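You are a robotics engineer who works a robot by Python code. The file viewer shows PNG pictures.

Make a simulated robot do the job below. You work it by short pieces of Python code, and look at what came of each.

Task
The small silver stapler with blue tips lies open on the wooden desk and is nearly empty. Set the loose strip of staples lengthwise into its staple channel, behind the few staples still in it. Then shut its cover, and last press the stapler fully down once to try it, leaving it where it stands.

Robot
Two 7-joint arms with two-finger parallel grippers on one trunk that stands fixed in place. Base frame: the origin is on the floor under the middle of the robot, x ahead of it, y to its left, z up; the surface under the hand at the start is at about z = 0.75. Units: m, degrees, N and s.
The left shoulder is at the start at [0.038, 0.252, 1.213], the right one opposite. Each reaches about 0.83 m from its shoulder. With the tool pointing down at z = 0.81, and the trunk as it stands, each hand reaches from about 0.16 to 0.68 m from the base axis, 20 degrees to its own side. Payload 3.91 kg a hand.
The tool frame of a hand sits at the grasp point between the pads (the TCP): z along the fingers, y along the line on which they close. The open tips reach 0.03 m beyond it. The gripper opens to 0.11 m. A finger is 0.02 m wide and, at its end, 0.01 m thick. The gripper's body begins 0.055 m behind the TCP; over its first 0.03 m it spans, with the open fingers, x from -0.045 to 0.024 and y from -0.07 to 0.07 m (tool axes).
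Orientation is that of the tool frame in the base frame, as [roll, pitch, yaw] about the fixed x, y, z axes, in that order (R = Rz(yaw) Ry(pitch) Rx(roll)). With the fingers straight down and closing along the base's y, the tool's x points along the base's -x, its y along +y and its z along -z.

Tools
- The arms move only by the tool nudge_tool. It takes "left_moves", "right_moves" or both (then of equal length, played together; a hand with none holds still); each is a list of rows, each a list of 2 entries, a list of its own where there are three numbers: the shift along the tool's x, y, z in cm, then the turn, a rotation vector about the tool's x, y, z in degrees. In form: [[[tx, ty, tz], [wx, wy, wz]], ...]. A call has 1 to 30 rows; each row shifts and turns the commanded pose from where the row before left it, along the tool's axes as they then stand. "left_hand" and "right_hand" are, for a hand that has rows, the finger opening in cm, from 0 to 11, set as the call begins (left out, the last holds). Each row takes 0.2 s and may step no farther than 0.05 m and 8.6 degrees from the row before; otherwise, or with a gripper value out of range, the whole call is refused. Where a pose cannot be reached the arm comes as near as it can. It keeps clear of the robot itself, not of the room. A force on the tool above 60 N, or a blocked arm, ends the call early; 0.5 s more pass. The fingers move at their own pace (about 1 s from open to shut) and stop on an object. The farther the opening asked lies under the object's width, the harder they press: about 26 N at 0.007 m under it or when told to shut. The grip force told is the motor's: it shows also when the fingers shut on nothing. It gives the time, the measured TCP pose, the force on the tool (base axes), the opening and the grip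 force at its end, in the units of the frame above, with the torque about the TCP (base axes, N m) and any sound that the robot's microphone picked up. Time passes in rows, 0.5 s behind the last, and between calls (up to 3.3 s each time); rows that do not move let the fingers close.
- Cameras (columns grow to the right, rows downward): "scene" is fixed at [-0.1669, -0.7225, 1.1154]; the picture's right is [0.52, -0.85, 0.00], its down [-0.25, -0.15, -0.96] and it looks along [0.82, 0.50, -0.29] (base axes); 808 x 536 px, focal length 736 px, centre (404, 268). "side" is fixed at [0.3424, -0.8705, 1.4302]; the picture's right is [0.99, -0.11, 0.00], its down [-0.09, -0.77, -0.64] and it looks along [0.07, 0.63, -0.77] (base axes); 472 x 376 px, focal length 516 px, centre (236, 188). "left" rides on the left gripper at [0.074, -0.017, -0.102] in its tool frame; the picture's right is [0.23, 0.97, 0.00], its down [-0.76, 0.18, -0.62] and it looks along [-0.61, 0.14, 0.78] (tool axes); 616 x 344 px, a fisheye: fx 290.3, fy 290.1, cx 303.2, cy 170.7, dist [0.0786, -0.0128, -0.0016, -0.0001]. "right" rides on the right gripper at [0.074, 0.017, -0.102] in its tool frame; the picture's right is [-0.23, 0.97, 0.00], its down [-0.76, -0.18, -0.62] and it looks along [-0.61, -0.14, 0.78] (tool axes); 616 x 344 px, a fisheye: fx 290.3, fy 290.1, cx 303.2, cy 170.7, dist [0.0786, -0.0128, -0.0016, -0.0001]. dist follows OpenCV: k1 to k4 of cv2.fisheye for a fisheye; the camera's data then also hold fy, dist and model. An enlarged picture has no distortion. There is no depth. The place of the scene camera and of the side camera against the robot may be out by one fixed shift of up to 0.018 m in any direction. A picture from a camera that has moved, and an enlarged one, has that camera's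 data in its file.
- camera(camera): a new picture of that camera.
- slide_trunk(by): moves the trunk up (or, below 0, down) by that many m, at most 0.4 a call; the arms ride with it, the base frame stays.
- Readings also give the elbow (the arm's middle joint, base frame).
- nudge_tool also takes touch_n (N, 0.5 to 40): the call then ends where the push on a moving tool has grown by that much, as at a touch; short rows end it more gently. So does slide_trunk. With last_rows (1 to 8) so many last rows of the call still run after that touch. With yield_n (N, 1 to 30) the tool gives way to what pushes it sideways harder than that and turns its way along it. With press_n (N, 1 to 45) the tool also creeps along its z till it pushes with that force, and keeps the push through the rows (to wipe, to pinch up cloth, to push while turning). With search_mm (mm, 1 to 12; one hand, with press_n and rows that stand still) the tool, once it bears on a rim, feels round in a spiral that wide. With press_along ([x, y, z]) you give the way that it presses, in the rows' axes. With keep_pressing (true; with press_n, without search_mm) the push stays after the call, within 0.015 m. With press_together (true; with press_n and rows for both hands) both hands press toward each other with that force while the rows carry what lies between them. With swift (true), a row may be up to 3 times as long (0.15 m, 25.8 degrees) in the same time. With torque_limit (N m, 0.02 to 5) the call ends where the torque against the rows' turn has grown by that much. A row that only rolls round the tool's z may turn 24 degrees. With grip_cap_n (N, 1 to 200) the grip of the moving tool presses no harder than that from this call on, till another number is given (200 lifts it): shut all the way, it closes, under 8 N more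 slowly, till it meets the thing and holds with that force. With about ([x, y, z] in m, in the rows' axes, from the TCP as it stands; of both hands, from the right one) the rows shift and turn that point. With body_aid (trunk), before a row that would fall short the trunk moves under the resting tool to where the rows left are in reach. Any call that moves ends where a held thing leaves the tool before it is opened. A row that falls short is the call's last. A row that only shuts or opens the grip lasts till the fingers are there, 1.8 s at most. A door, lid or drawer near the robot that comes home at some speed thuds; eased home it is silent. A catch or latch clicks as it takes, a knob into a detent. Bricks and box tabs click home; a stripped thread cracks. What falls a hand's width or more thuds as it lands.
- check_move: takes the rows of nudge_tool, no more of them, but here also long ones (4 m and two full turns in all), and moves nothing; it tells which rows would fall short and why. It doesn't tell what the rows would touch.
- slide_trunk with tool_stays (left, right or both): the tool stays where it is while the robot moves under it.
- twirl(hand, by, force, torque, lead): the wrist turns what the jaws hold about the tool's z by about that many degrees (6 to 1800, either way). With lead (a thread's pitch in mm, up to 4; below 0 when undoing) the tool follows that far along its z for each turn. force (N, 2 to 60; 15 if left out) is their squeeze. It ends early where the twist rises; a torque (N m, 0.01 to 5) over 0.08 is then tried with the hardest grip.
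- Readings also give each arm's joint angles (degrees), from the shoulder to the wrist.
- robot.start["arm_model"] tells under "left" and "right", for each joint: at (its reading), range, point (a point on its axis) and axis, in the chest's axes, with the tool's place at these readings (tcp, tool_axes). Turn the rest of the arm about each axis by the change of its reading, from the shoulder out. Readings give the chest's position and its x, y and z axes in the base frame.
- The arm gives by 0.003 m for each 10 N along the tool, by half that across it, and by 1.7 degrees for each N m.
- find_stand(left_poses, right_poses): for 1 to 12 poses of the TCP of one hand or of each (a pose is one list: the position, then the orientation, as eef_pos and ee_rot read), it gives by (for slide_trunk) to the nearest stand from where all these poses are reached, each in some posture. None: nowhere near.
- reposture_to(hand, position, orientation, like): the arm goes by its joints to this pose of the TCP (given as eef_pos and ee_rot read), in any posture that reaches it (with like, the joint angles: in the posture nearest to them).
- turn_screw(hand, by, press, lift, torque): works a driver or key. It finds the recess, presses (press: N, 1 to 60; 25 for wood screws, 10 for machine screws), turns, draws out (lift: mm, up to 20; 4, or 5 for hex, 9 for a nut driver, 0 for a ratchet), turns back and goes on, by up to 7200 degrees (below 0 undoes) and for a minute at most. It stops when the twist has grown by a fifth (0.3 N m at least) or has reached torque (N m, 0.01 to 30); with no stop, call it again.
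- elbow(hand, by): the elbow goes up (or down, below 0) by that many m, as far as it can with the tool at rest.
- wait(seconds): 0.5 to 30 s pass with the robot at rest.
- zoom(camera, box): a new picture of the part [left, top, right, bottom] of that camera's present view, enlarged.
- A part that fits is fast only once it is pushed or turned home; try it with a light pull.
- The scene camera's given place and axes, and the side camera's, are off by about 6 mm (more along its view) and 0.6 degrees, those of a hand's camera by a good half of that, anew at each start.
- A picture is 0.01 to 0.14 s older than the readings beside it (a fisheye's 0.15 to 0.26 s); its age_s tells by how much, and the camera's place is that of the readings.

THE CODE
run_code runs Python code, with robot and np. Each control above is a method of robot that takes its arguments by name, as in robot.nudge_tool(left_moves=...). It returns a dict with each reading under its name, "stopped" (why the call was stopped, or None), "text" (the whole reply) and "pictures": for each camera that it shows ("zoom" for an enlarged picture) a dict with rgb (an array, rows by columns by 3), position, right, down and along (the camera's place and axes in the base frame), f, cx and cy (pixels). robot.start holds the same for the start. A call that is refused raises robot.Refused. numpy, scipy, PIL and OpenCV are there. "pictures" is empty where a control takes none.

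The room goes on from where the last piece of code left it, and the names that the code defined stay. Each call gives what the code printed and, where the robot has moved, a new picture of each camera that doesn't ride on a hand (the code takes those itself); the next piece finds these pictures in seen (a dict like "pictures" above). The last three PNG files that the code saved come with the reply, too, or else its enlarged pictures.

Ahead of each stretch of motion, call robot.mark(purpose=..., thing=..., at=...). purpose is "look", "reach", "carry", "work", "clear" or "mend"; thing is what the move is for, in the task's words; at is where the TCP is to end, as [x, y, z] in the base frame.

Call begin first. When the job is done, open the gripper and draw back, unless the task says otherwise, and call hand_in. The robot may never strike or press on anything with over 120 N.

Request:
begin()

```text
The code runs in /workdir/runs/start0.
time: 0.0
left_eef_pos: [0.4307, -0.0363, 1.0676]
left_ee_rot: [-180.0, 0.0, -179.8]
left_contact_force: [0.1, 0.2, -0.5]
left_moment: [0.04, 0.03, 0.01]
left_grip_width: 0.1103
left_grip_force: 0.1
left_joint angles: [111.2, 7.5, -86.7, 91.7, 93.7, -93.7, 84.5]
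left_elbow: [0.3714, 0.2668, 1.2329]
right_eef_pos: [0.3185, -0.4013, 0.9951]
right_ee_rot: [180.0, 0.1, 180.0]
right_contact_force: [-0.3, -0.2, -0.3]
right_moment: [-0.01, 0.0, -0.01]
right_grip_width: 0.1098
right_grip_force: 0.0
right_joint angles: [5.2, 95.3, 4.0, 131.4, 88.3, -80.3, 42.4]
right_elbow: [0.0739, -0.5835, 1.2386]
trunk travel left (down, up): [-0.468, 0.046]
chest position: [0.0196, -0.0001, 1.2188]
chest axes: [[0.9533, 0.0002, -0.3021], [-0.0002, 1.0, 0.0], [0.3021, 0.0001, 0.9533]]
at 0 s; pictures: scene, side
```

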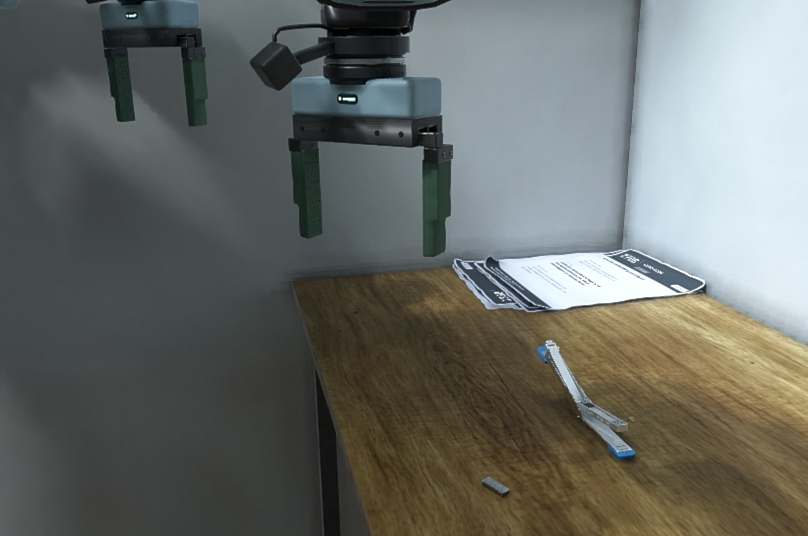

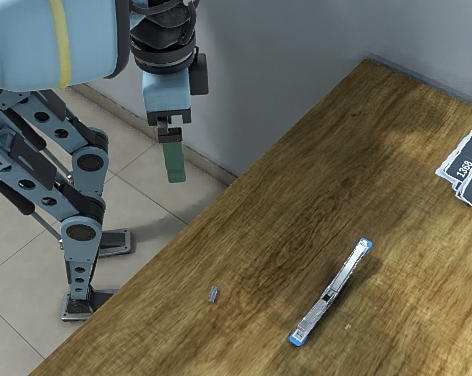

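```python
import numpy as np, cv2
from PIL import Image
print(robot.start.keys())
for k,v in robot.start['pictures'].items():
    print(k,{a:b for a,b in v.items() if a!='rgb'})
print(robot.start['arm_model'])
z1=robot.zoom(camera='scene',box=[510,325,660,475])
print(z1['text']); print({a:b for a,b in z1['pictures']['zoom'].items() if a!='rgb'}, z1['pictures']['zoom']['rgb'].shape)
z2=robot.zoom(camera='side',box=[270,230,390,350])
z3=robot.zoom(camera='scene',box=[460,455,530,515])
```

```text
dict_keys(['stopped', 'text', 'time', 'left_eef_pos', 'left_ee_rot', 'left_contact_force', 'left_moment', 'left_grip_width', 'left_grip_force', 'left_joint angles', 'left_elbow', 'right_eef_pos', 'right_ee_rot', 'right_contact_force', 'right_moment', 'right_grip_width', 'right_grip_force', 'right_joint angles', 'right_elbow', 'trunk travel left (down, up)', 'chest position', 'chest axes', 'pictures', 'arm_model'])
scene {'position': array([-0.1669, -0.7225,  1.1154]), 'right': array([ 0.5229, -0.8524,  0.    ]), 'down': array([-0.2491, -0.1528, -0.9563]), 'along': array([ 0.8152,  0.5001, -0.2922]), 'f': 736.3, 'cx': 404.0, 'cy': 268.0, 'age_s': 0.022}
right {'position': array([ 0.245 , -0.3832,  1.0964]), 'right': array([ 2.262e-01,  9.741e-01, -8.000e-04]), 'down': array([ 0.7624, -0.1766,  0.6225]), 'along': array([ 0.6062, -0.1415, -0.7826]), 'f': 290.3, 'cx': 303.2, 'cy': 170.7, 'fy': 290.1, 'dist': array([ 0.0786, -0.0128, -0.0016, -0.0001]), 'model': 'fisheye', 'age_s': 0.18}
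left {'position': array([ 0.3569, -0.0536,  1.1692]), 'right': array([-0.2292,  0.9733, -0.0025]), 'down': array([0.7599, 0.1805, 0.6245]), 'along': array([ 0.6083,  0.1413, -0.781 ]), 'f': 290.3, 'cx': 303.2, 'cy': 170.7, 'fy': 290.1, 'dist': array([ 0.0786, -0.0128, -0.0016, -0.0001]), 'model': 'fisheye', 'age_s': 0.191}
side {'position': array([ 0.3424, -0.8705,  1.4302]), 'right': array([ 0.9939, -0.1105,  0.    ]), 'down': array([-0.0853, -0.7666, -0.6364]), 'along': array([ 0.0704,  0.6325, -0.7714]), 'f': 516.5, 'cx': 236.0, 'cy': 188.0, 'age_s': 0.043}
{'left': {'at': [111.22, 7.52, -86.69, 91.72, 93.73, -93.67, 84.51], 'range': [[-66.0, 170.0], [-23.0, 147.0], [-147.0, 147.0], [2.0, 144.0], [-164.0, 164.0], [-115.0, 115.0], [-172.0, 172.0]], 'point': [[0.02, 0.182, 0.0], [0.02, 0.252, 0.0], [0.1123, 0.2651, 0.0358], [0.3306, 0.2659, 0.1225], [0.3656, 0.1713, 0.1422], [0.3809, -0.0362, 0.1611], [0.3975, -0.0362, 0.1087]], 'axis': [[0.0, -1.0, 0.0], [-0.362, 0.0, 0.9322], [-0.9242, -0.1309, -0.3589], [0.3684, -0.0573, -0.9279], [-0.0732, 0.9932, -0.0904], [-0.9488, -0.0973, -0.3006], [-0.302, 0.0, 0.9533]], 'slides': [False, False, False, False, False, False, False], 'tcp': [0.4383, -0.0362, -0.02], 'tool_axes': [[-0.9533, -0.0016, -0.302], [-0.0015, 1.0, -0.0005], [0.302, 0.0, -0.9533]]}, 'right': {'at': [5.17, 95.28, 4.05, 131.43, 88.29, -80.28, 42.37], 'range': [[-66.0, 170.0], [-23.0, 147.0], [-147.0, 147.0], [2.0, 144.0], [-164.0, 164.0], [-115.0, 115.0], [-172.0, 172.0]], 'point': [[0.02, -0.182, 0.0], [0.02, -0.252, 0.0], [0.0192, -0.3514, 0.0092], [0.0469, -0.5832, 0.0353], [0.1396, -0.5402, 0.0463], [0.2953, -0.4015, 0.0587], [0.3119, -0.4015, 0.0063]], 'axis': [[0.0, -1.0, 0.0], [-0.9959, 0.0, -0.09], [-0.0083, -0.9958, 0.0917], [-0.1597, 0.0918, 0.9829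], [0.7456, 0.6638, 0.0591], [0.642, -0.7392, 0.2037], [0.3022, -0.0002, -0.9532]], 'slides': [False, False, False, False, False, False, False], 'tcp': [0.3527, -0.4016, -0.1224], 'tool_axes': [[-0.9532, 0.0006, -0.3022], [0.0006, 1.0, 0.0], [0.3022, -0.0002, -0.9532]]}}
3.57 times; it has an f, cx and cy of its own
{'position': array([-0.1669, -0.7225,  1.1154]), 'right': array([ 0.5229, -0.8524,  0.    ]), 'down': array([-0.2491, -0.1528, -0.9563]), 'along': array([ 0.8152,  0.5001, -0.2922]), 'f': 2631.1, 'cx': -242.8, 'cy': -203.7, 'age_s': 0.022} (536, 808, 3)
at 0 s; pictures: 002_zoom.png, 003_zoom.png, 004_zoom.png
```

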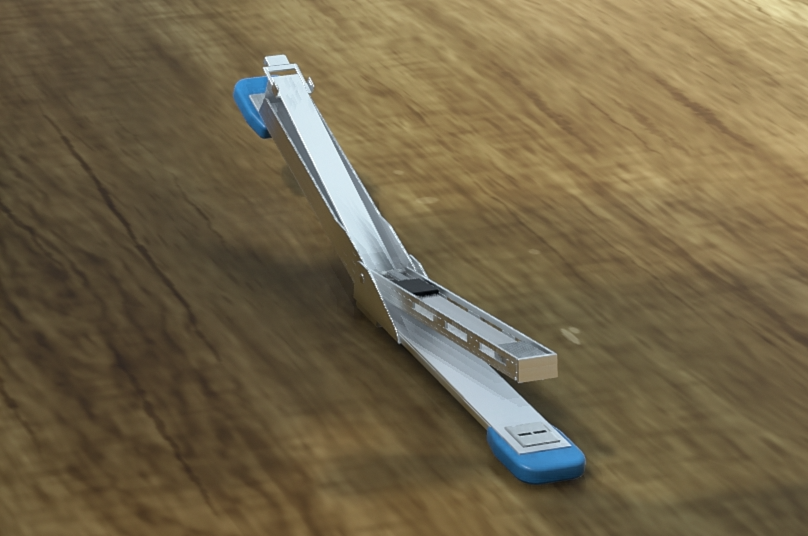

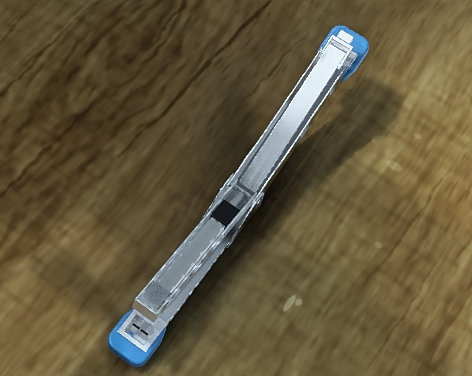

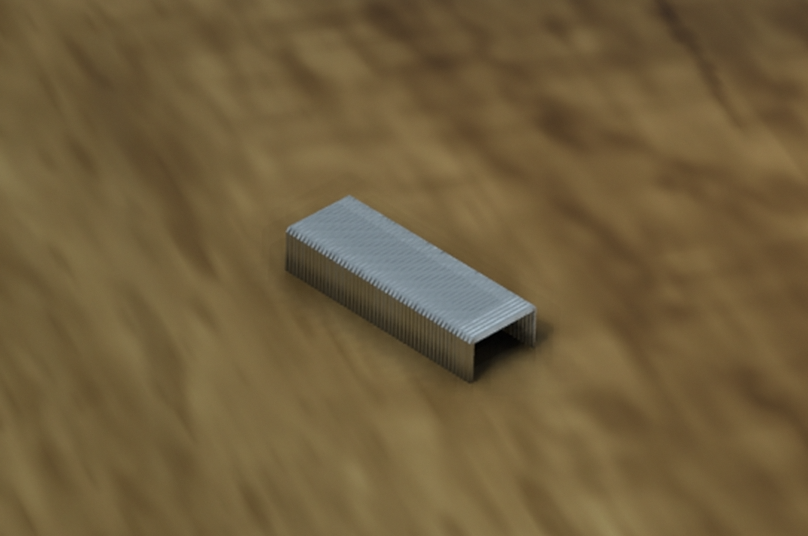

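```python
def save(p,name):
    Image.fromarray(p['rgb'] if isinstance(p,dict) else p).save(name)
def zoom(cam,box):
    return robot.zoom(camera=cam,box=[int(b) for b in box])['pictures']['zoom']
def cam(c):
    return robot.camera(camera=c)['pictures'][c]
Z={}
Z['sc_all']=z1['pictures']['zoom'];Z['si_all']=z2['pictures']['zoom'];Z['sc_strip']=z3['pictures']['zoom']
Z['sc_ch']=zoom('scene',[565,390,645,443])
Z['si_ch']=zoom('side',[282,282,352,338])
pr=cam('right'); save(pr,'r.png')
save(Z['sc_ch'],'a.png');save(cv2.resize(Z['si_ch']['rgb'],None,fx=2,fy=2,interpolation=cv2.INTER_CUBIC),'b.png')
```

```text
at 0 s; pictures: r.png, a.png, b.png
```

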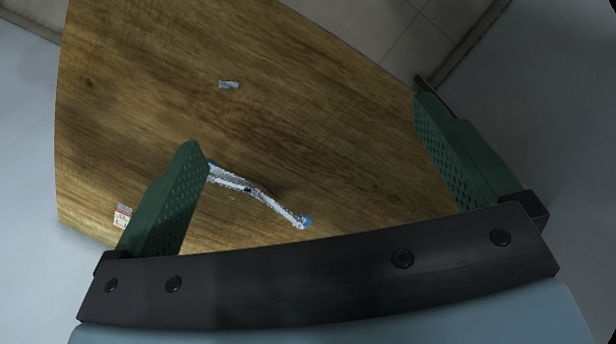

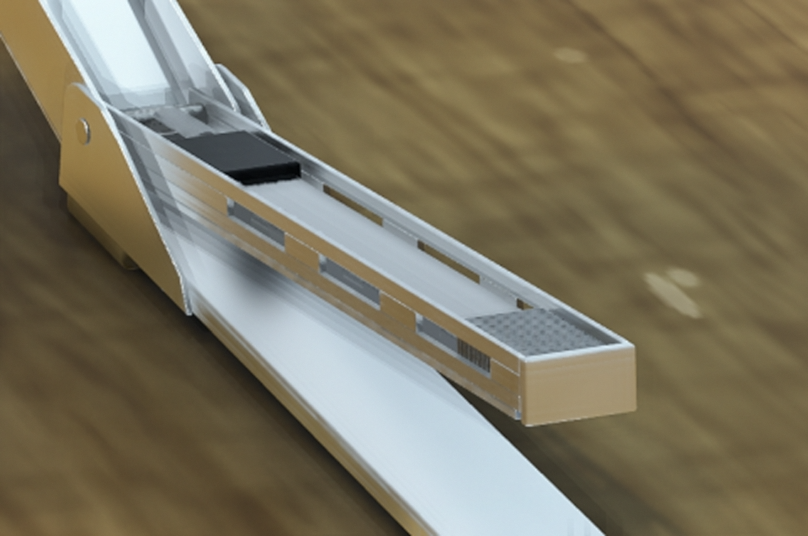

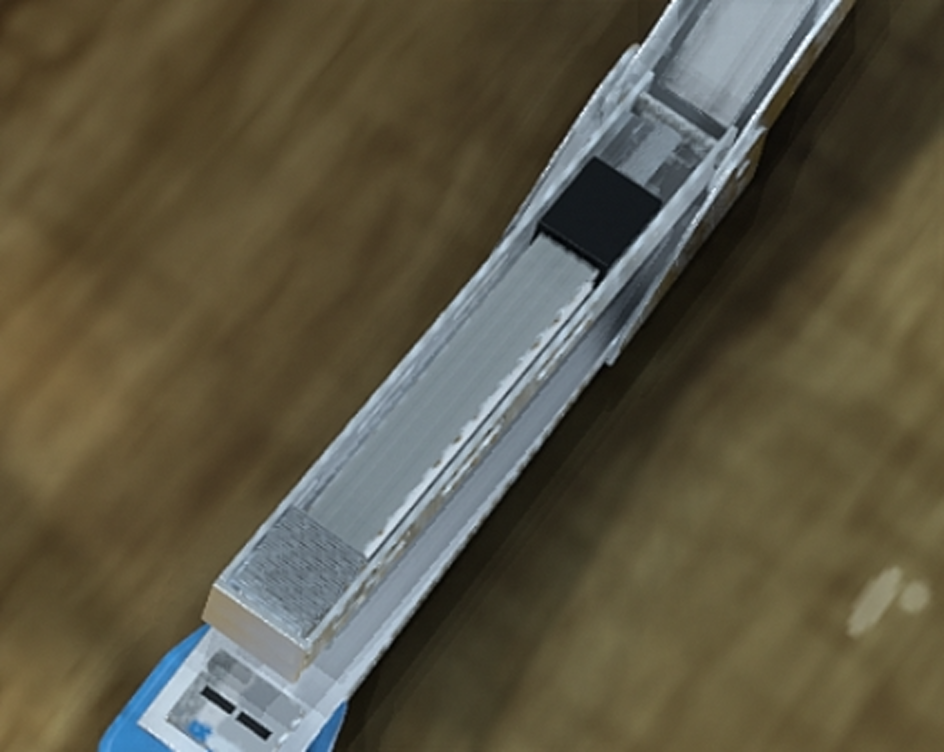

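```python
def ray(p,u,v):
    if p.get('model')=='fisheye':
        K=np.array([[p['f'],0,p['cx']],[0,p['fy'],p['cy']],[0,0,1]])
        x,y=cv2.fisheye.undistortPoints(np.array([[[u,v]]],float),K,np.array(p['dist'],float))[0,0]
    else:
        x=(u-p['cx'])/p['f'];y=(v-p['cy'])/p.get('fy',p['f'])
    d=np.array(p['along'])+x*np.array(p['right'])+y*np.array(p['down'])
    return np.array(p['position'],float),d/np.linalg.norm(d)
def proj(p,X):
    d=np.array(X)-p['position']
    c=np.array([d@p['right'],d@p['down'],d@p['along']])
    if p.get('model')=='fisheye':
        K=np.array([[p['f'],0,p['cx']],[0,p['fy'],p['cy']],[0,0,1]])
        return cv2.fisheye.distortPoints(np.array([[c[:2]/c[2]]]),K,np.array(p['dist'],float))[0,0]
    return np.array([p['cx']+p['f']*c[0]/c[2],p['cy']+p.get('fy',p['f'])*c[1]/c[2]])
def tri(*rays):
    A=np.zeros((3,3));b=np.zeros(3)
    for o,d in rays:
        M=np.eye(3)-np.outer(d,d);A+=M;b+=M@o
    X=np.linalg.solve(A,b)
    return X,[round(1000*np.linalg.norm(np.cross(X-o,d)),2) for o,d in rays]
def onz(r,z):
    o,d=r;return o+d*(z-o[2])/d[2]
np.set_printoptions(precision=4,suppress=True,linewidth=150)
a=Z['sc_ch'];b=Z['si_ch']
pairs={'front top L':((525,358),(215,585)),'front top R':((635,345),(305,647)),'front bot L':((525,425),(202,620)),'front bot R':((636,410),(294,680)),
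'push fR':((300,163),(608,265)),'push bR':((243,131),(662,203)),'stap bR':((553,309),(369,560)),'stap bL':((466,319),(294,506))}
for k,(p,q) in pairs.items():
    print(k,tri(ray(a,*p),ray(b,q[0]/2,q[1]/2)))
Z['si_strip']=zoom('side',[195,280,233,310])
save(cv2.resize(Z['si_strip']['rgb'],None,fx=2,fy=2,interpolation=cv2.INTER_CUBIC),'b.png')
Z['r_strip']=zoom('right',[205,70,255,100]);save(Z['r_strip'],'a.png')
Z['r_st']=zoom('right',[195,150,325,240]);save(Z['r_st'],'c.png')
```

```text
front top L (array([ 0.4592, -0.5754,  0.773 ]), [np.float64(4.72), np.float64(4.72)])
front top R (array([ 0.4669, -0.5832,  0.7731]), [np.float64(4.51), np.float64(4.51)])
front bot L (array([ 0.4583, -0.5762,  0.7668]), [np.float64(4.74), np.float64(4.74)])
front bot R (array([ 0.4663, -0.5839,  0.7669]), [np.float64(4.45), np.float64(4.45)])
push fR (array([ 0.5095, -0.5391,  0.7606]), [np.float64(4.59), np.float64(4.59)])
push bR (array([ 0.5175, -0.5311,  0.7582]), [np.float64(4.9), np.float64(4.9)])
stap bR (array([ 0.4758, -0.5733,  0.7699]), [np.float64(4.5), np.float64(4.5)])
stap bL (array([ 0.4693, -0.5669,  0.77  ]), [np.float64(4.4), np.float64(4.4)])
at 0 s; pictures: b.png, a.png, c.png
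```

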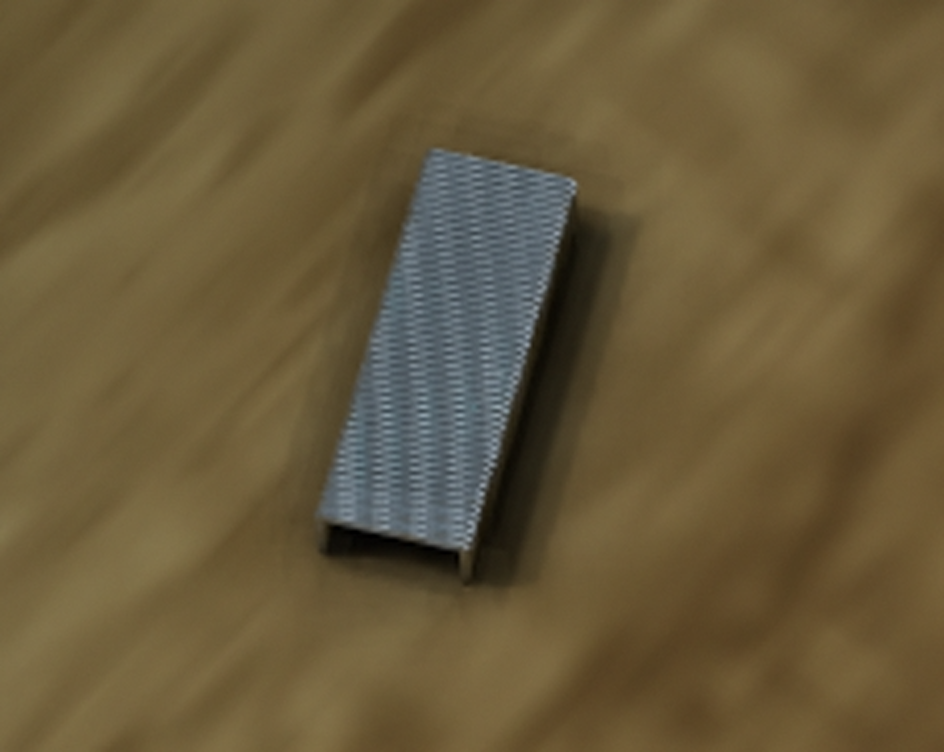

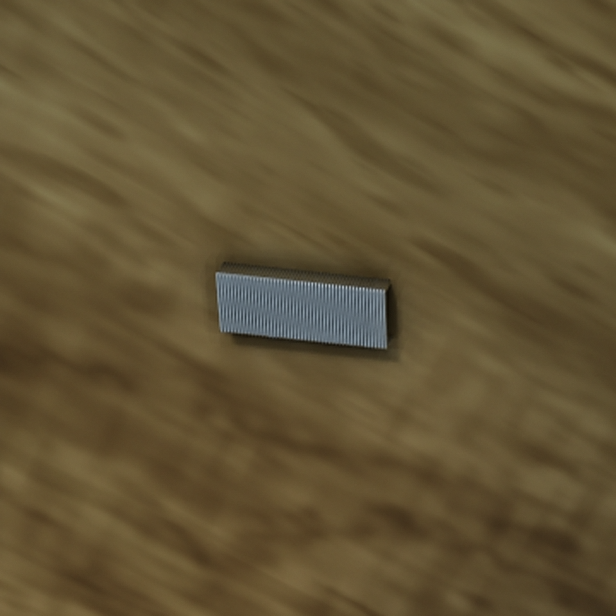

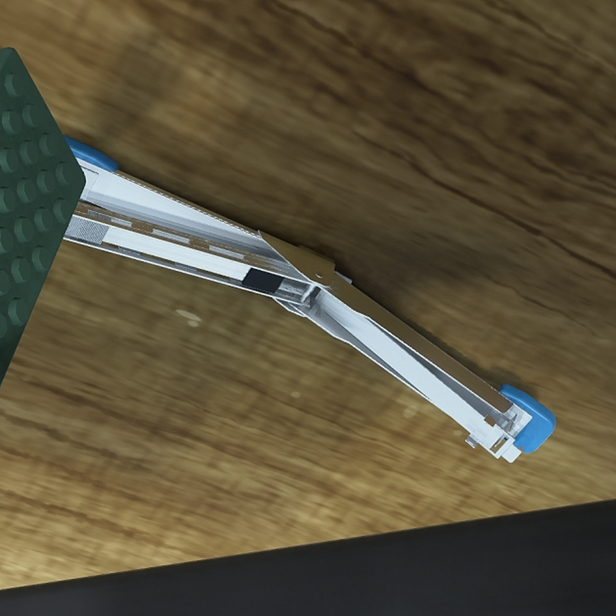

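```python
s=Z['sc_strip'];t=Z['si_strip'];r=Z['r_strip']
# strip top corners: near-left, near-right, far-right, far-left (as seen from -y)
SC=[(472,343),(536,307),(351,196),(287,231)]
SI=[(319,517),(471,550),(577,182),(431,149)]
RR=[(216,272),(220,331),(387,348),(386,289)]
for p,q,w in zip(SC,SI,RR):
    print(tri(ray(s,*p),ray(t,q[0]/2,q[1]/2)),tri(ray(s,*p),ray(t,q[0]/2,q[1]/2),ray(r,*w)))
Z['sc_f']=zoom('scene',[280,130,470,270]);save(Z['sc_f'],'a.png')
Z['si_f']=zoom('side',[140,115,215,190]);save(cv2.resize(Z['si_f']['rgb'],None,fx=2,fy=2,interpolation=cv2.INTER_CUBIC),'b.png')
Z['r_f']=zoom('right',[130,60,490,260]);save(Z['r_f'],'c.png')
print({a:b for a,b in Z['r_f'].items() if a!='rgb'})
```

```text
(array([ 0.3405, -0.5129,  0.7471]), [np.float64(3.45), np.float64(3.45)]) (array([ 0.3423, -0.5147,  0.7495]), [np.float64(5.28), np.float64(3.46), np.float64(4.96)])
(array([ 0.3491, -0.5158,  0.747 ]), [np.float64(3.59), np.float64(3.59)]) (array([ 0.3509, -0.5177,  0.7497]), [np.float64(5.48), np.float64(3.57), np.float64(5.09)])
(array([ 0.3574, -0.4924,  0.7467]), [np.float64(3.58), np.float64(3.58)]) (array([ 0.3594, -0.494 ,  0.7491]), [np.float64(5.28), np.float64(3.77), np.float64(5.11)])
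(array([ 0.3489, -0.4893,  0.7466]), [np.float64(3.4), np.float64(3.4)]) (array([ 0.3509, -0.4909,  0.7487]), [np.float64(5.06), np.float64(3.55), np.float64(4.89)])
{'position': array([ 0.245 , -0.3832,  1.0964]), 'right': array([ 0.2262,  0.9741, -0.0008]), 'down': array([ 0.7624, -0.1766,  0.6225]), 'along': array([ 0.6062, -0.1415, -0.7826]), 'f': 426.5, 'cx': 293.3, 'cy': 327.5, 'age_s': 0.18}
at 0 s; pictures: a.png, b.png, c.png
```

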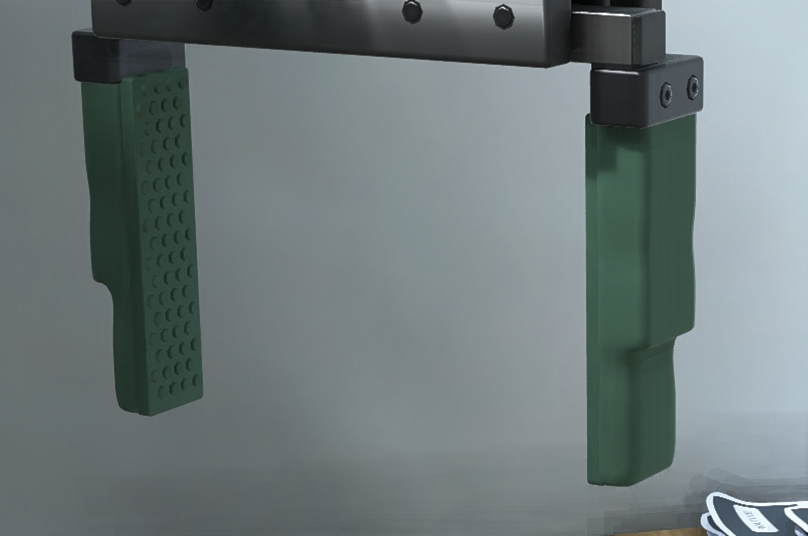

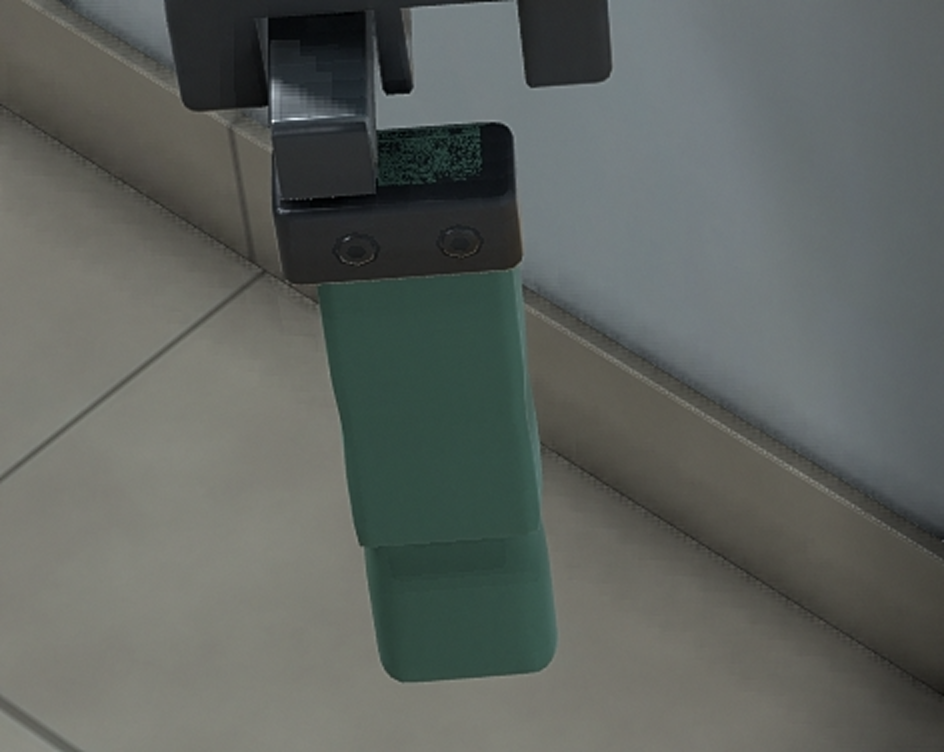

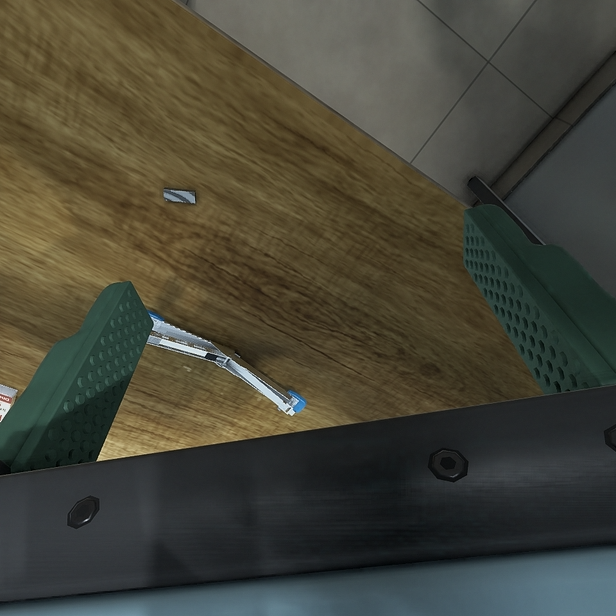

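```python
from scipy.spatial.transform import Rotation as Rot
def pose(rd,h='right'):
    return np.array(rd[h+'_eef_pos'],float),Rot.from_euler('xyz',rd[h+'_ee_rot'],degrees=True).as_matrix()
P0,R0=pose(robot.start)
print(robot.start['right_eef_pos'],robot.start['right_ee_rot'],robot.start['right_grip_width'])
def draw_fingers(p,P,R,w,img=None,col=(255,0,0)):
    img=p['rgb'].copy() if img is None else img
    for sg in (-1,1):
        pts=[[.01,sg*w/2,-.04],[.01,sg*w/2,.03],[-.01,sg*w/2,.03],[-.01,sg*w/2,-.04]]
        pts2=[[.01,sg*w/2,.03],[.01,sg*(w/2+.01),.03],[-.01,sg*(w/2+.01),.03],[-.01,sg*w/2,.03]]
        for pp in (pts,pts2):
            uv=np.array([proj(p,P+R@np.array(q)) for q in pp])
            cv2.polylines(img,[np.round(uv*16).astype(np.int32)],False,col,1,cv2.LINE_AA,4)
    return img
save(draw_fingers(Z['sc_f'],P0,R0,.1098),'a.png')
Z['r_f1']=zoom('right',[165,130,225,190]);Z['r_f2']=zoom('right',[400,80,460,140])
save(np.hstack([draw_fingers(Z['r_f1'],P0,R0,.1098),draw_fingers(Z['r_f2'],P0,R0,.1098)]),'b.png')
save(cv2.resize(draw_fingers(Z['si_f'],P0,R0,.1098),None,fx=2,fy=2),'c.png')
```

```text
[0.3185, -0.4013, 0.9951] [180.0, 0.1, 180.0] 0.1098
at 0 s; pictures: a.png, b.png, c.png
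```

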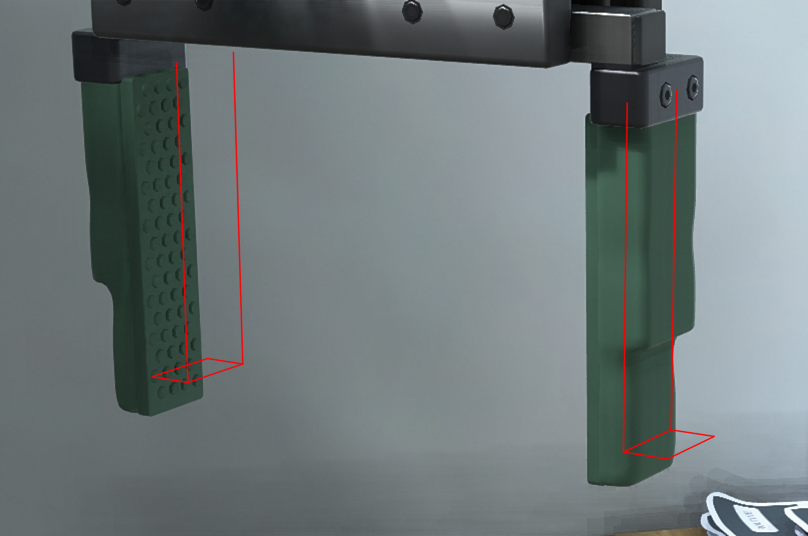

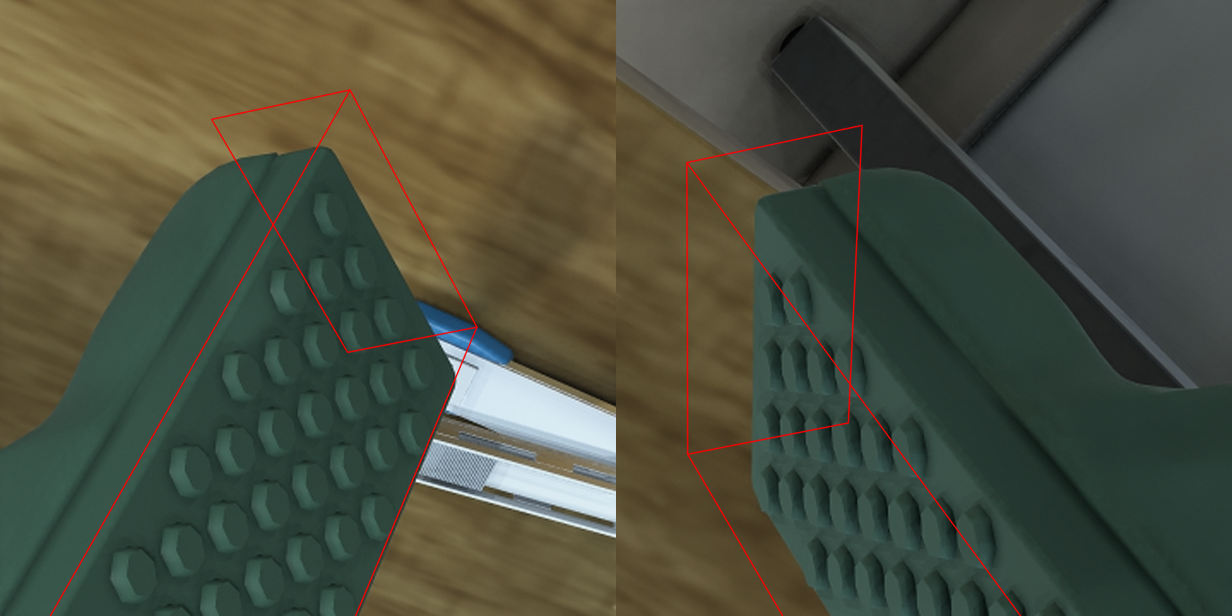

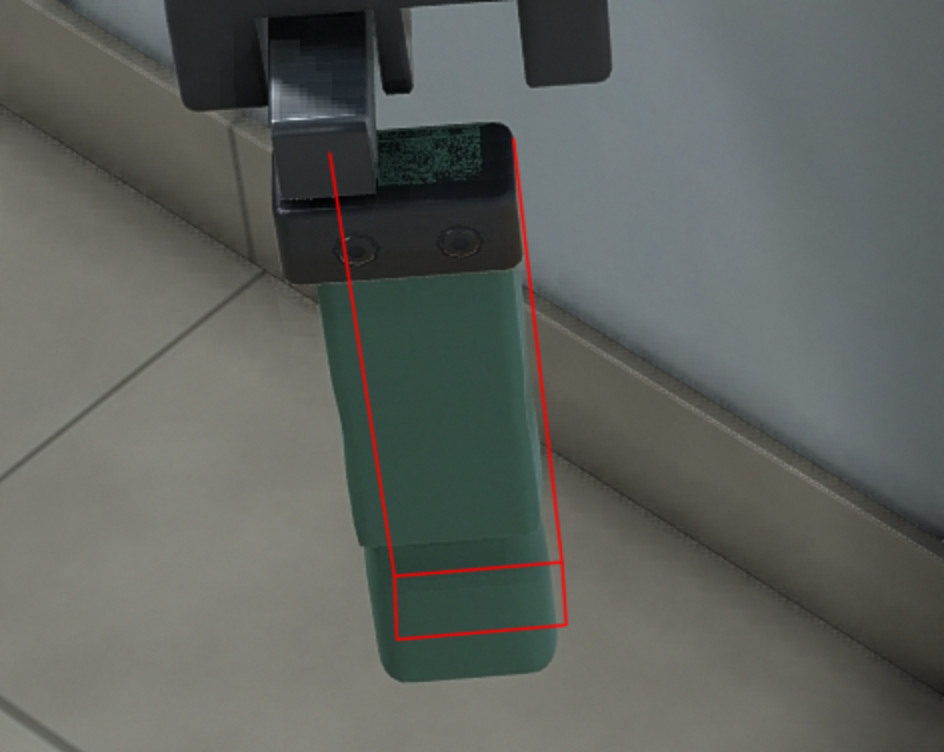

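```python
from scipy.optimize import least_squares
COR={c:np.zeros(6) for c in ('scene','side','right')}
def fix(p,c,cor=None):
    cor=COR[c] if cor is None else cor
    A=np.column_stack([p['right'],p['down'],p['along']])
    U,_,Vt=np.linalg.svd(A);A=U@Vt
    q=dict(p);q['position']=p['position']+A@cor[:3]
    B=A@Rot.from_rotvec(cor[3:]).as_matrix()
    q['right'],q['down'],q['along']=B.T
    return q
def projN(p,X):
    d=np.asarray(X,float)-p['position']
    c=d@np.column_stack([p['right'],p['down'],p['along']])
    xy=c[...,:2]/c[...,2:3]
    if p.get('model')=='fisheye':
        r=np.linalg.norm(xy,axis=-1,keepdims=True);th=np.arctan(r);k=p['dist']
        xy=xy*(th*(1+k[0]*th**2+k[1]*th**4+k[2]*th**6+k[3]*th**8))/np.maximum(r,1e-9)
    return xy*np.array([p['f'],p.get('fy',p['f'])])+np.array([p['cx'],p['cy']])
def rect(p,x0,x1,y0,y1,z,res):
    xs=np.arange(x0,x1,res);ys=np.arange(y1,y0,-res)
    X,Y=np.meshgrid(xs,ys);W=np.stack([X,Y,np.full_like(X,z)],-1)
    uv=projN(p,W).astype(np.float32)
    return cv2.remap(p['rgb'],uv[...,0],uv[...,1],cv2.INTER_CUBIC)
Z['sc_t']=zoom('scene',[400,290,808,536]);Z['si_t']=zoom('side',[160,160,440,376]);Z['r_t']=zoom('right',[140,20,400,260])
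ims=[rect(Z[k],.28,.70,-.68,-.26,.742,.0007) for k in ('sc_t','si_t','r_t')]
save(np.hstack(ims),'a.png')
```

```text
at 0 s; pictures: a.png
```

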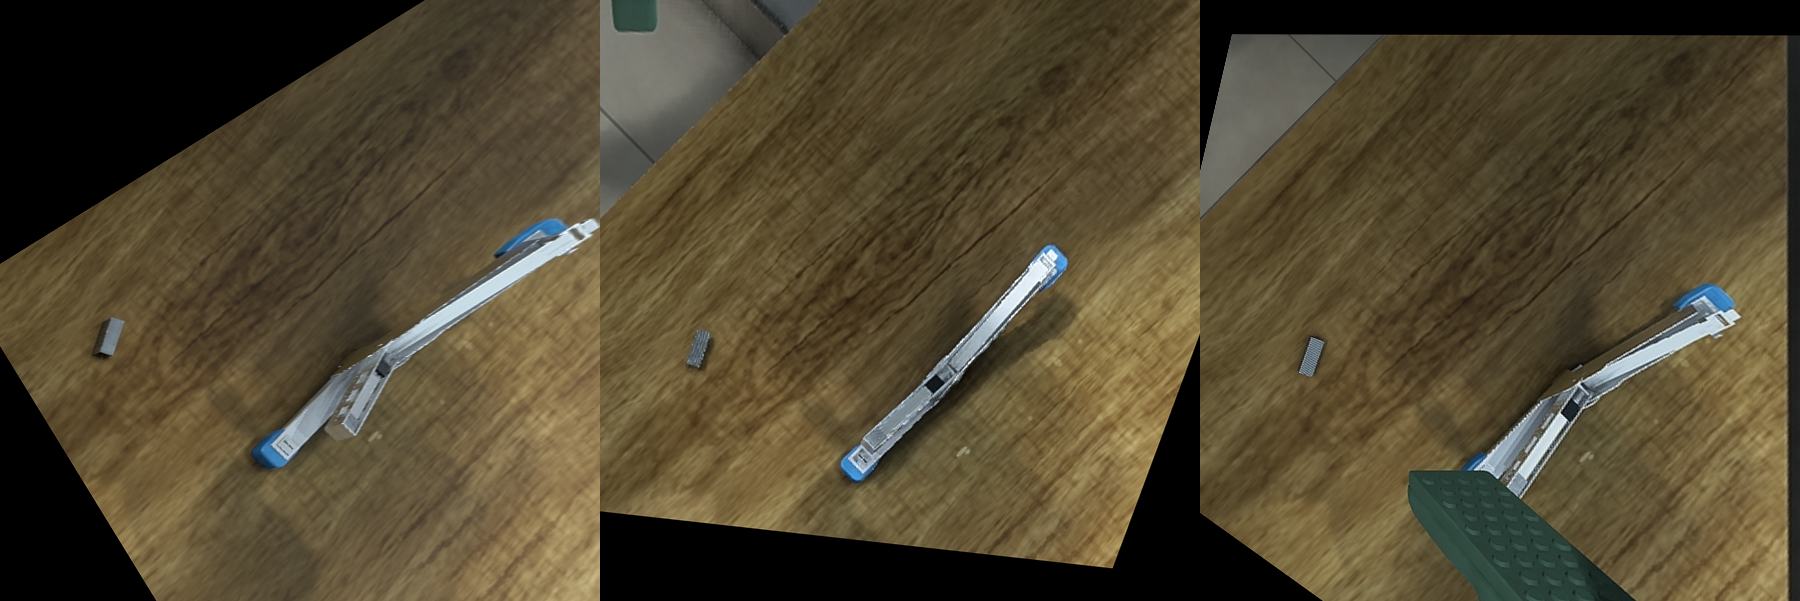

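```python
def hp(im):
    g=cv2.cvtColor(im,cv2.COLOR_RGB2GRAY).astype(np.float32)
    g=np.log(g+10)
    return cv2.GaussianBlur(g,(0,0),0.8)-cv2.GaussianBlur(g,(0,0),6)
def woodmask(im):
    f=cv2.GaussianBlur(im,(0,0),1).astype(float)
    m=(f[...,0]>f[...,2]*1.25)&(f[...,0]>=f[...,1])&(f[...,0]>25)
    return m
def match(pa,ca,pb,cb,box,z,res=.0007,T=24,S=30,step=32,thr=.7):
    qa,qb=fix(pa,ca),fix(pb,cb)
    A=rect(qa,*box,z,res);B=rect(qb,*box,z,res)
    ha,hb=hp(A),hp(B);ma,mb=woodmask(A),woodmask(B)
    out=[]
    for i in range(T+S,A.shape[0]-T-S,step):
        for j in range(T+S,A.shape[1]-T-S,step):
            if ma[i-T:i+T+1,j-T:j+T+1].mean()<.999: continue
            r=cv2.matchTemplate(hb[i-T-S:i+T+S+1,j-T-S:j+T+S+1],ha[i-T:i+T+1,j-T:j+T+1],cv2.TM_CCOEFF_NORMED)
            _,mx,_,(u,v)=cv2.minMaxLoc(r)
            if mx<thr or u in(0,2*S) or v in (0,2*S): continue
            ii,jj=i+v-S,j+u-S
            if mb[ii-T:ii+T+1,jj-T:jj+T+1].mean()<.999: continue
            n=r[v-1:v+2,u-1:u+2].astype(float)
            g=np.array([n[1,2]-n[1,0],n[2,1]-n[0,1]])/2
            H=np.array([[n[1,2]+n[1,0]-2*n[1,1],(n[2,2]+n[0,0]-n[0,2]-n[2,0])/4],[0,n[2,1]+n[0,1]-2*n[1,1]]]);H[1,0]=H[0,1]
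            d=-np.linalg.solve(H,g)
            if abs(d).max()>1.2: continue
            Xa=np.array([box[0]+j*res,box[3]-i*res,z]);Xb=np.array([box[0]+(jj+d[0])*res,box[3]-(ii+d[1])*res,z])
            out.append((*projN(qa,Xa),*projN(qb,Xb)))
    return (pa,ca,pb,cb,np.array(out))
box=(.28,.70,-.68,-.26)
M=[match(Z['si_t'],'side',Z['sc_t'],'scene',box,.742),match(Z['si_t'],'side',Z['r_t'],'right',box,.742),match(Z['r_t'],'right',Z['sc_t'],'scene',box,.742)]
print([len(m[4]) for m in M])
def raysN(p,uv):
    uv=np.atleast_2d(uv)
    x=(uv[:,0]-p['cx'])/p['f'];y=(uv[:,1]-p['cy'])/p.get('fy',p['f'])
    d=p['along']+x[:,None]*p['right']+y[:,None]*p['down']
    return d/np.linalg.norm(d,axis=1,keepdims=True)
def onzN(p,uv,z):
    d=raysN(p,uv);return p['position']+d*((z-p['position'][2])/d[:,2])[:,None]
w=.1098
# known tool points: (picture, cam, uv, world point, sigma m)
def tp(P,R,x,y,z): return P+R@np.array([x,y,z])
KN=[(Z['sc_f'],'scene',(150,416),tp(P0,R0,.01,w/2,.03),.0006),(Z['sc_f'],'scene',(203,398),tp(P0,R0,-.01,w/2,.03),.0006),
(Z['sc_f'],'scene',(588,485),tp(P0,R0,.01,-w/2,.03),.0006),
(Z['r_f1'],'right',(328,144),tp(P0,R0,.01,-w/2,.03),.0005),(Z['r_f1'],'right',(457,380),tp(P0,R0,-.01,-w/2,.03),.0005),
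(Z['r_f2'],'right',(756-616,199),tp(P0,R0,.01,w/2,.03),.0005),(Z['r_f2'],'right',(753-616,492),tp(P0,R0,-.01,w/2,.03),.0005),
(Z['si_f'],'side',(470/2,678/2),tp(P0,R0,0,-w/2-.008,.03),.0015)]
# free points
FP=[]
for p,q,w_ in zip(SC,SI,RR): FP.append([(Z['sc_strip'],'scene',p),(Z['si_strip'],'side',(q[0]/2,q[1]/2)),(Z['r_strip'],'right',w_)])
for k,(p,q) in pairs.items(): FP.append([(Z['sc_ch'],'scene',p),(Z['si_ch'],'side',(q[0]/2,q[1]/2))])
ZT=.742
def unpack(x): return {c:x[6*i:6*i+6] for i,c in enumerate(('scene','side','right'))},x[18],x[19:22]
def resid(x,verbose=False):
    C,zt,sh=unpack(x);out=[]
    for pa,ca,pb,cb,m in M:
        if len(m)==0: continue
        e=(onzN(fix(pa,ca,C[ca]),m[:,:2],zt)-onzN(fix(pb,cb,C[cb]),m[:,2:],zt))[:,:2]
        if verbose: print(ca,cb,len(m),'rms mm',1000*np.sqrt(np.median(e**2)))
        out.append(e.ravel()/.0003)
    for p,c,uv,X,sg in KN:
        o,d=ray(fix(p,c,C[c]),*uv);e=np.cross(X-o,d)
        if verbose: print('kn',c,round(1000*np.linalg.norm(e),2))
        out.append(e/sg)
    for obs in FP:
        rs=[ray(fix(p,c,C[c]),*uv) for p,c,uv in obs];X,er=tri(*rs)
        if verbose: print('fp',X,[float(e) for e in er])
        for o,d in rs: out.append(np.cross(X-o,d)/.0003)
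    for c,p in (('scene',Z['sc_t']),('side',Z['si_t'])):
        A=np.column_stack([p['right'],p['down'],p['along']])
        out.append((A@C[c][:3]-sh)/.005);out.append(C[c][3:]/np.radians(.5))
    out.append(sh/.008)
    out.append(C['right'][:3]/.003);out.append(C['right'][3:]/np.radians(.3))
    return np.concatenate(out)
X0=np.zeros(22);X0[18]=ZT
def solve(verbose=True):
    global X0,ZT
    s=least_squares(resid,X0,x_scale=.001);s=least_squares(resid,s.x,x_scale=.001,loss='soft_l1',f_scale=1.5)
    X0=s.x;C,ZT,sh=unpack(X0)
    for c in C: COR[c]=C[c].copy();print(c,C[c][:3]*1000,np.degrees(C[c][3:]))
    print('zt',ZT,'sd',1000*np.sqrt(np.diag(np.linalg.inv(s.jac.T@s.jac)))[18])
    if verbose: resid(X0,True)
solve()
```

```text
[123, 137, 128]
scene [ 6.845  -7.379   7.7105] [-0.0413  0.0306  0.7816]
side [ 1.3741 -5.916   9.8888] [ 0.0856 -0.1551 -0.2783]
right [-0.8058 -3.2476  7.1893] [ 0.2752 -0.162   0.0998]
zt 0.7541337748518124 sd 1.2118639504740663
side scene 123 rms mm 0.05379471885501182
side right 137 rms mm 0.09059616018093365
right scene 128 rms mm 0.07767777849291921
kn scene 0.36
kn scene 0.5
kn scene 0.06
kn right 0.33
kn right 0.39
kn right 0.41
kn right 0.32
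kn side 0.77
fp [ 0.3419 -0.5126  0.758 ] [0.08, 0.12, 0.17]
fp [ 0.3504 -0.5156  0.758 ] [0.13, 0.21, 0.21]
fp [ 0.3585 -0.4926  0.7579] [0.17, 0.17, 0.16]
fp [ 0.3501 -0.4895  0.7577] [0.16, 0.12, 0.24]
fp [ 0.4583 -0.5739  0.7825] [0.18, 0.18]
fp [ 0.4659 -0.5815  0.7825] [0.11, 0.11]
fp [ 0.4575 -0.5746  0.7763] [0.21, 0.21]
fp [ 0.4653 -0.5822  0.7764] [0.15, 0.15]
fp [ 0.5074 -0.5384  0.7707] [0.08, 0.08]
fp [ 0.5151 -0.5305  0.7685] [0.22, 0.22]
fp [ 0.4746 -0.5718  0.7794] [0.13, 0.13]
fp [ 0.4682 -0.5655  0.7797] [0.16, 0.16]
at 0 s; pictures: none, as the robot has not moved
```

```python
def Rdown(yaw,tilt=0):
    # yaw: heading (deg) of the tool's -x in the base frame; tilt>0: the hand leans toward that heading
    a=np.radians(yaw);h=np.array([np.cos(a),np.sin(a),0]);t=np.radians(tilt)
    z=-(np.cos(t)*np.array([0,0,1.])+np.sin(t)*h);x=-(np.cos(t)*h-np.sin(t)*np.array([0,0,1.]))
    return np.column_stack([x,np.cross(z,x),z])
def rows_from(poses,P,R):
    rows=[]
    for Pn,Rn in poses:
        rows.append([[float(v) for v in 100*R.T@(Pn-P)],[float(v) for v in np.degrees(Rot.from_matrix(R.T@Rn).as_rotvec())]])
        P,R=Pn,Rn
    return rows
def ease(n):
    t=np.arange(1,n+1)/n;return t*t*(3-2*t)
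def line(P,R,P1,R1,n,smooth=True):
    rv=Rot.from_matrix(R.T@R1).as_rotvec()
    return [(P+(P1-P)*s,R@Rot.from_rotvec(rv*s).as_matrix()) for s in (ease(n) if smooth else np.arange(1,n+1)/n)]
def bez(pts,R,R1,n,rs=(0,1)):
    from math import comb
    rv=Rot.from_matrix(R.T@R1).as_rotvec();k=len(pts)-1;out=[]
    for s in ease(n):
        P=sum(comb(k,i)*s**i*(1-s)**(k-i)*np.array(p) for i,p in enumerate(pts))
        u=np.clip((s-rs[0])/(rs[1]-rs[0]),0,1)
        out.append((P,R@Rot.from_rotvec(rv*u).as_matrix()))
    return out
def show(rd):
    print({k:rd[k] for k in ('time','stopped','right_eef_pos','right_ee_rot','right_contact_force','right_moment','right_grip_width','right_grip_force','right_joint angles') if k in rd})
    for l in rd['text'].split('\n'):
        if not l.startswith(('left_','right_','time','trunk','chest')): print(l)
SCEN=np.array([.3502,-.5026,ZT]);SYAW=70.5
Rg=Rdown(SYAW)
Pg=SCEN-0.002*Rg[:,0]+[0,0,.03+.0023]
Ppre=Pg+[0,0,.022]
poses=bez([P0,Ppre+[0,0,.10],Ppre],R0,Rg,14,(0,.95))
rows=rows_from(poses,P0,R0)
print(np.abs(np.array(rows)).max(0))
print(robot.check_move(right_moves=rows)['text'])
Rc=Rdown(45.5,11.5);Pc=np.array([.487,-.552,.776])-.03*Rc[:,2]
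print(robot.check_move(right_moves=rows_from([(Ppre,Rg),(Pg,Rg),(Pg+[0,0,.06],Rg),(Pc+[0,0,.03],Rc),(Pc,Rc)],P0,R0))['text'])
```

```text
[[0.3327 1.4703 2.0015]
 [0.0069 0.0098 7.897 ]]
every row is in reach
every row is in reach
at 0 s; pictures: scene, side
```

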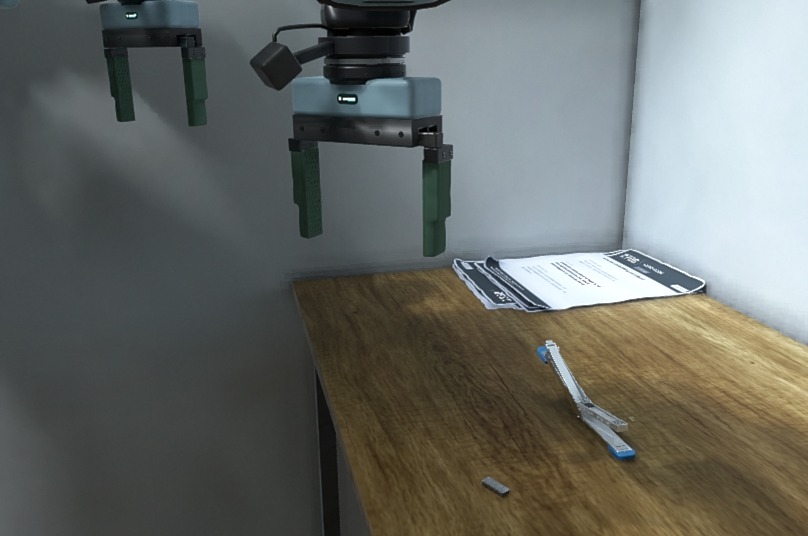

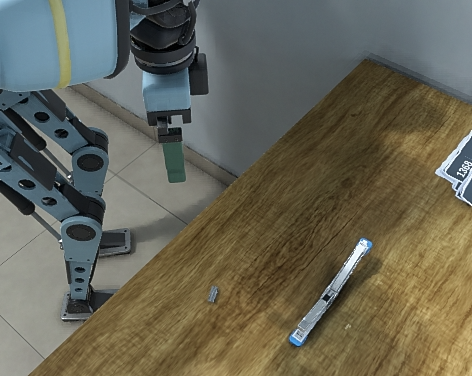

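```python
Z['sc_tip']=zoom('scene',[522,332,582,372]);Z['si_tip']=zoom('side',[342,232,386,267]);Z['r_tip']=zoom('right',[285,205,321,241])
Z['sc_base']=zoom('scene',[592,428,652,468]);Z['si_base']=zoom('side',[278,316,322,351])
Z['r_ch']=zoom('right',[205,158,270,208])
def up(p,k=2): return cv2.resize(p['rgb'] if isinstance(p,dict) else p,None,fx=k,fy=k,interpolation=cv2.INTER_CUBIC)
def hs(*ims):
    ims=[i['rgb'] if isinstance(i,dict) else i for i in ims];H=max(i.shape[0] for i in ims)
    return np.hstack([np.pad(i,((0,H-i.shape[0]),(0,0),(0,0))) for i in ims])
save(hs(Z['sc_tip'],Z['si_tip'],Z['r_tip']),'a.png');save(hs(Z['sc_base'],Z['si_base']),'b.png');save(up(Z['r_ch']),'c.png')
```

```text
at 0 s; pictures: a.png, b.png, c.png
```

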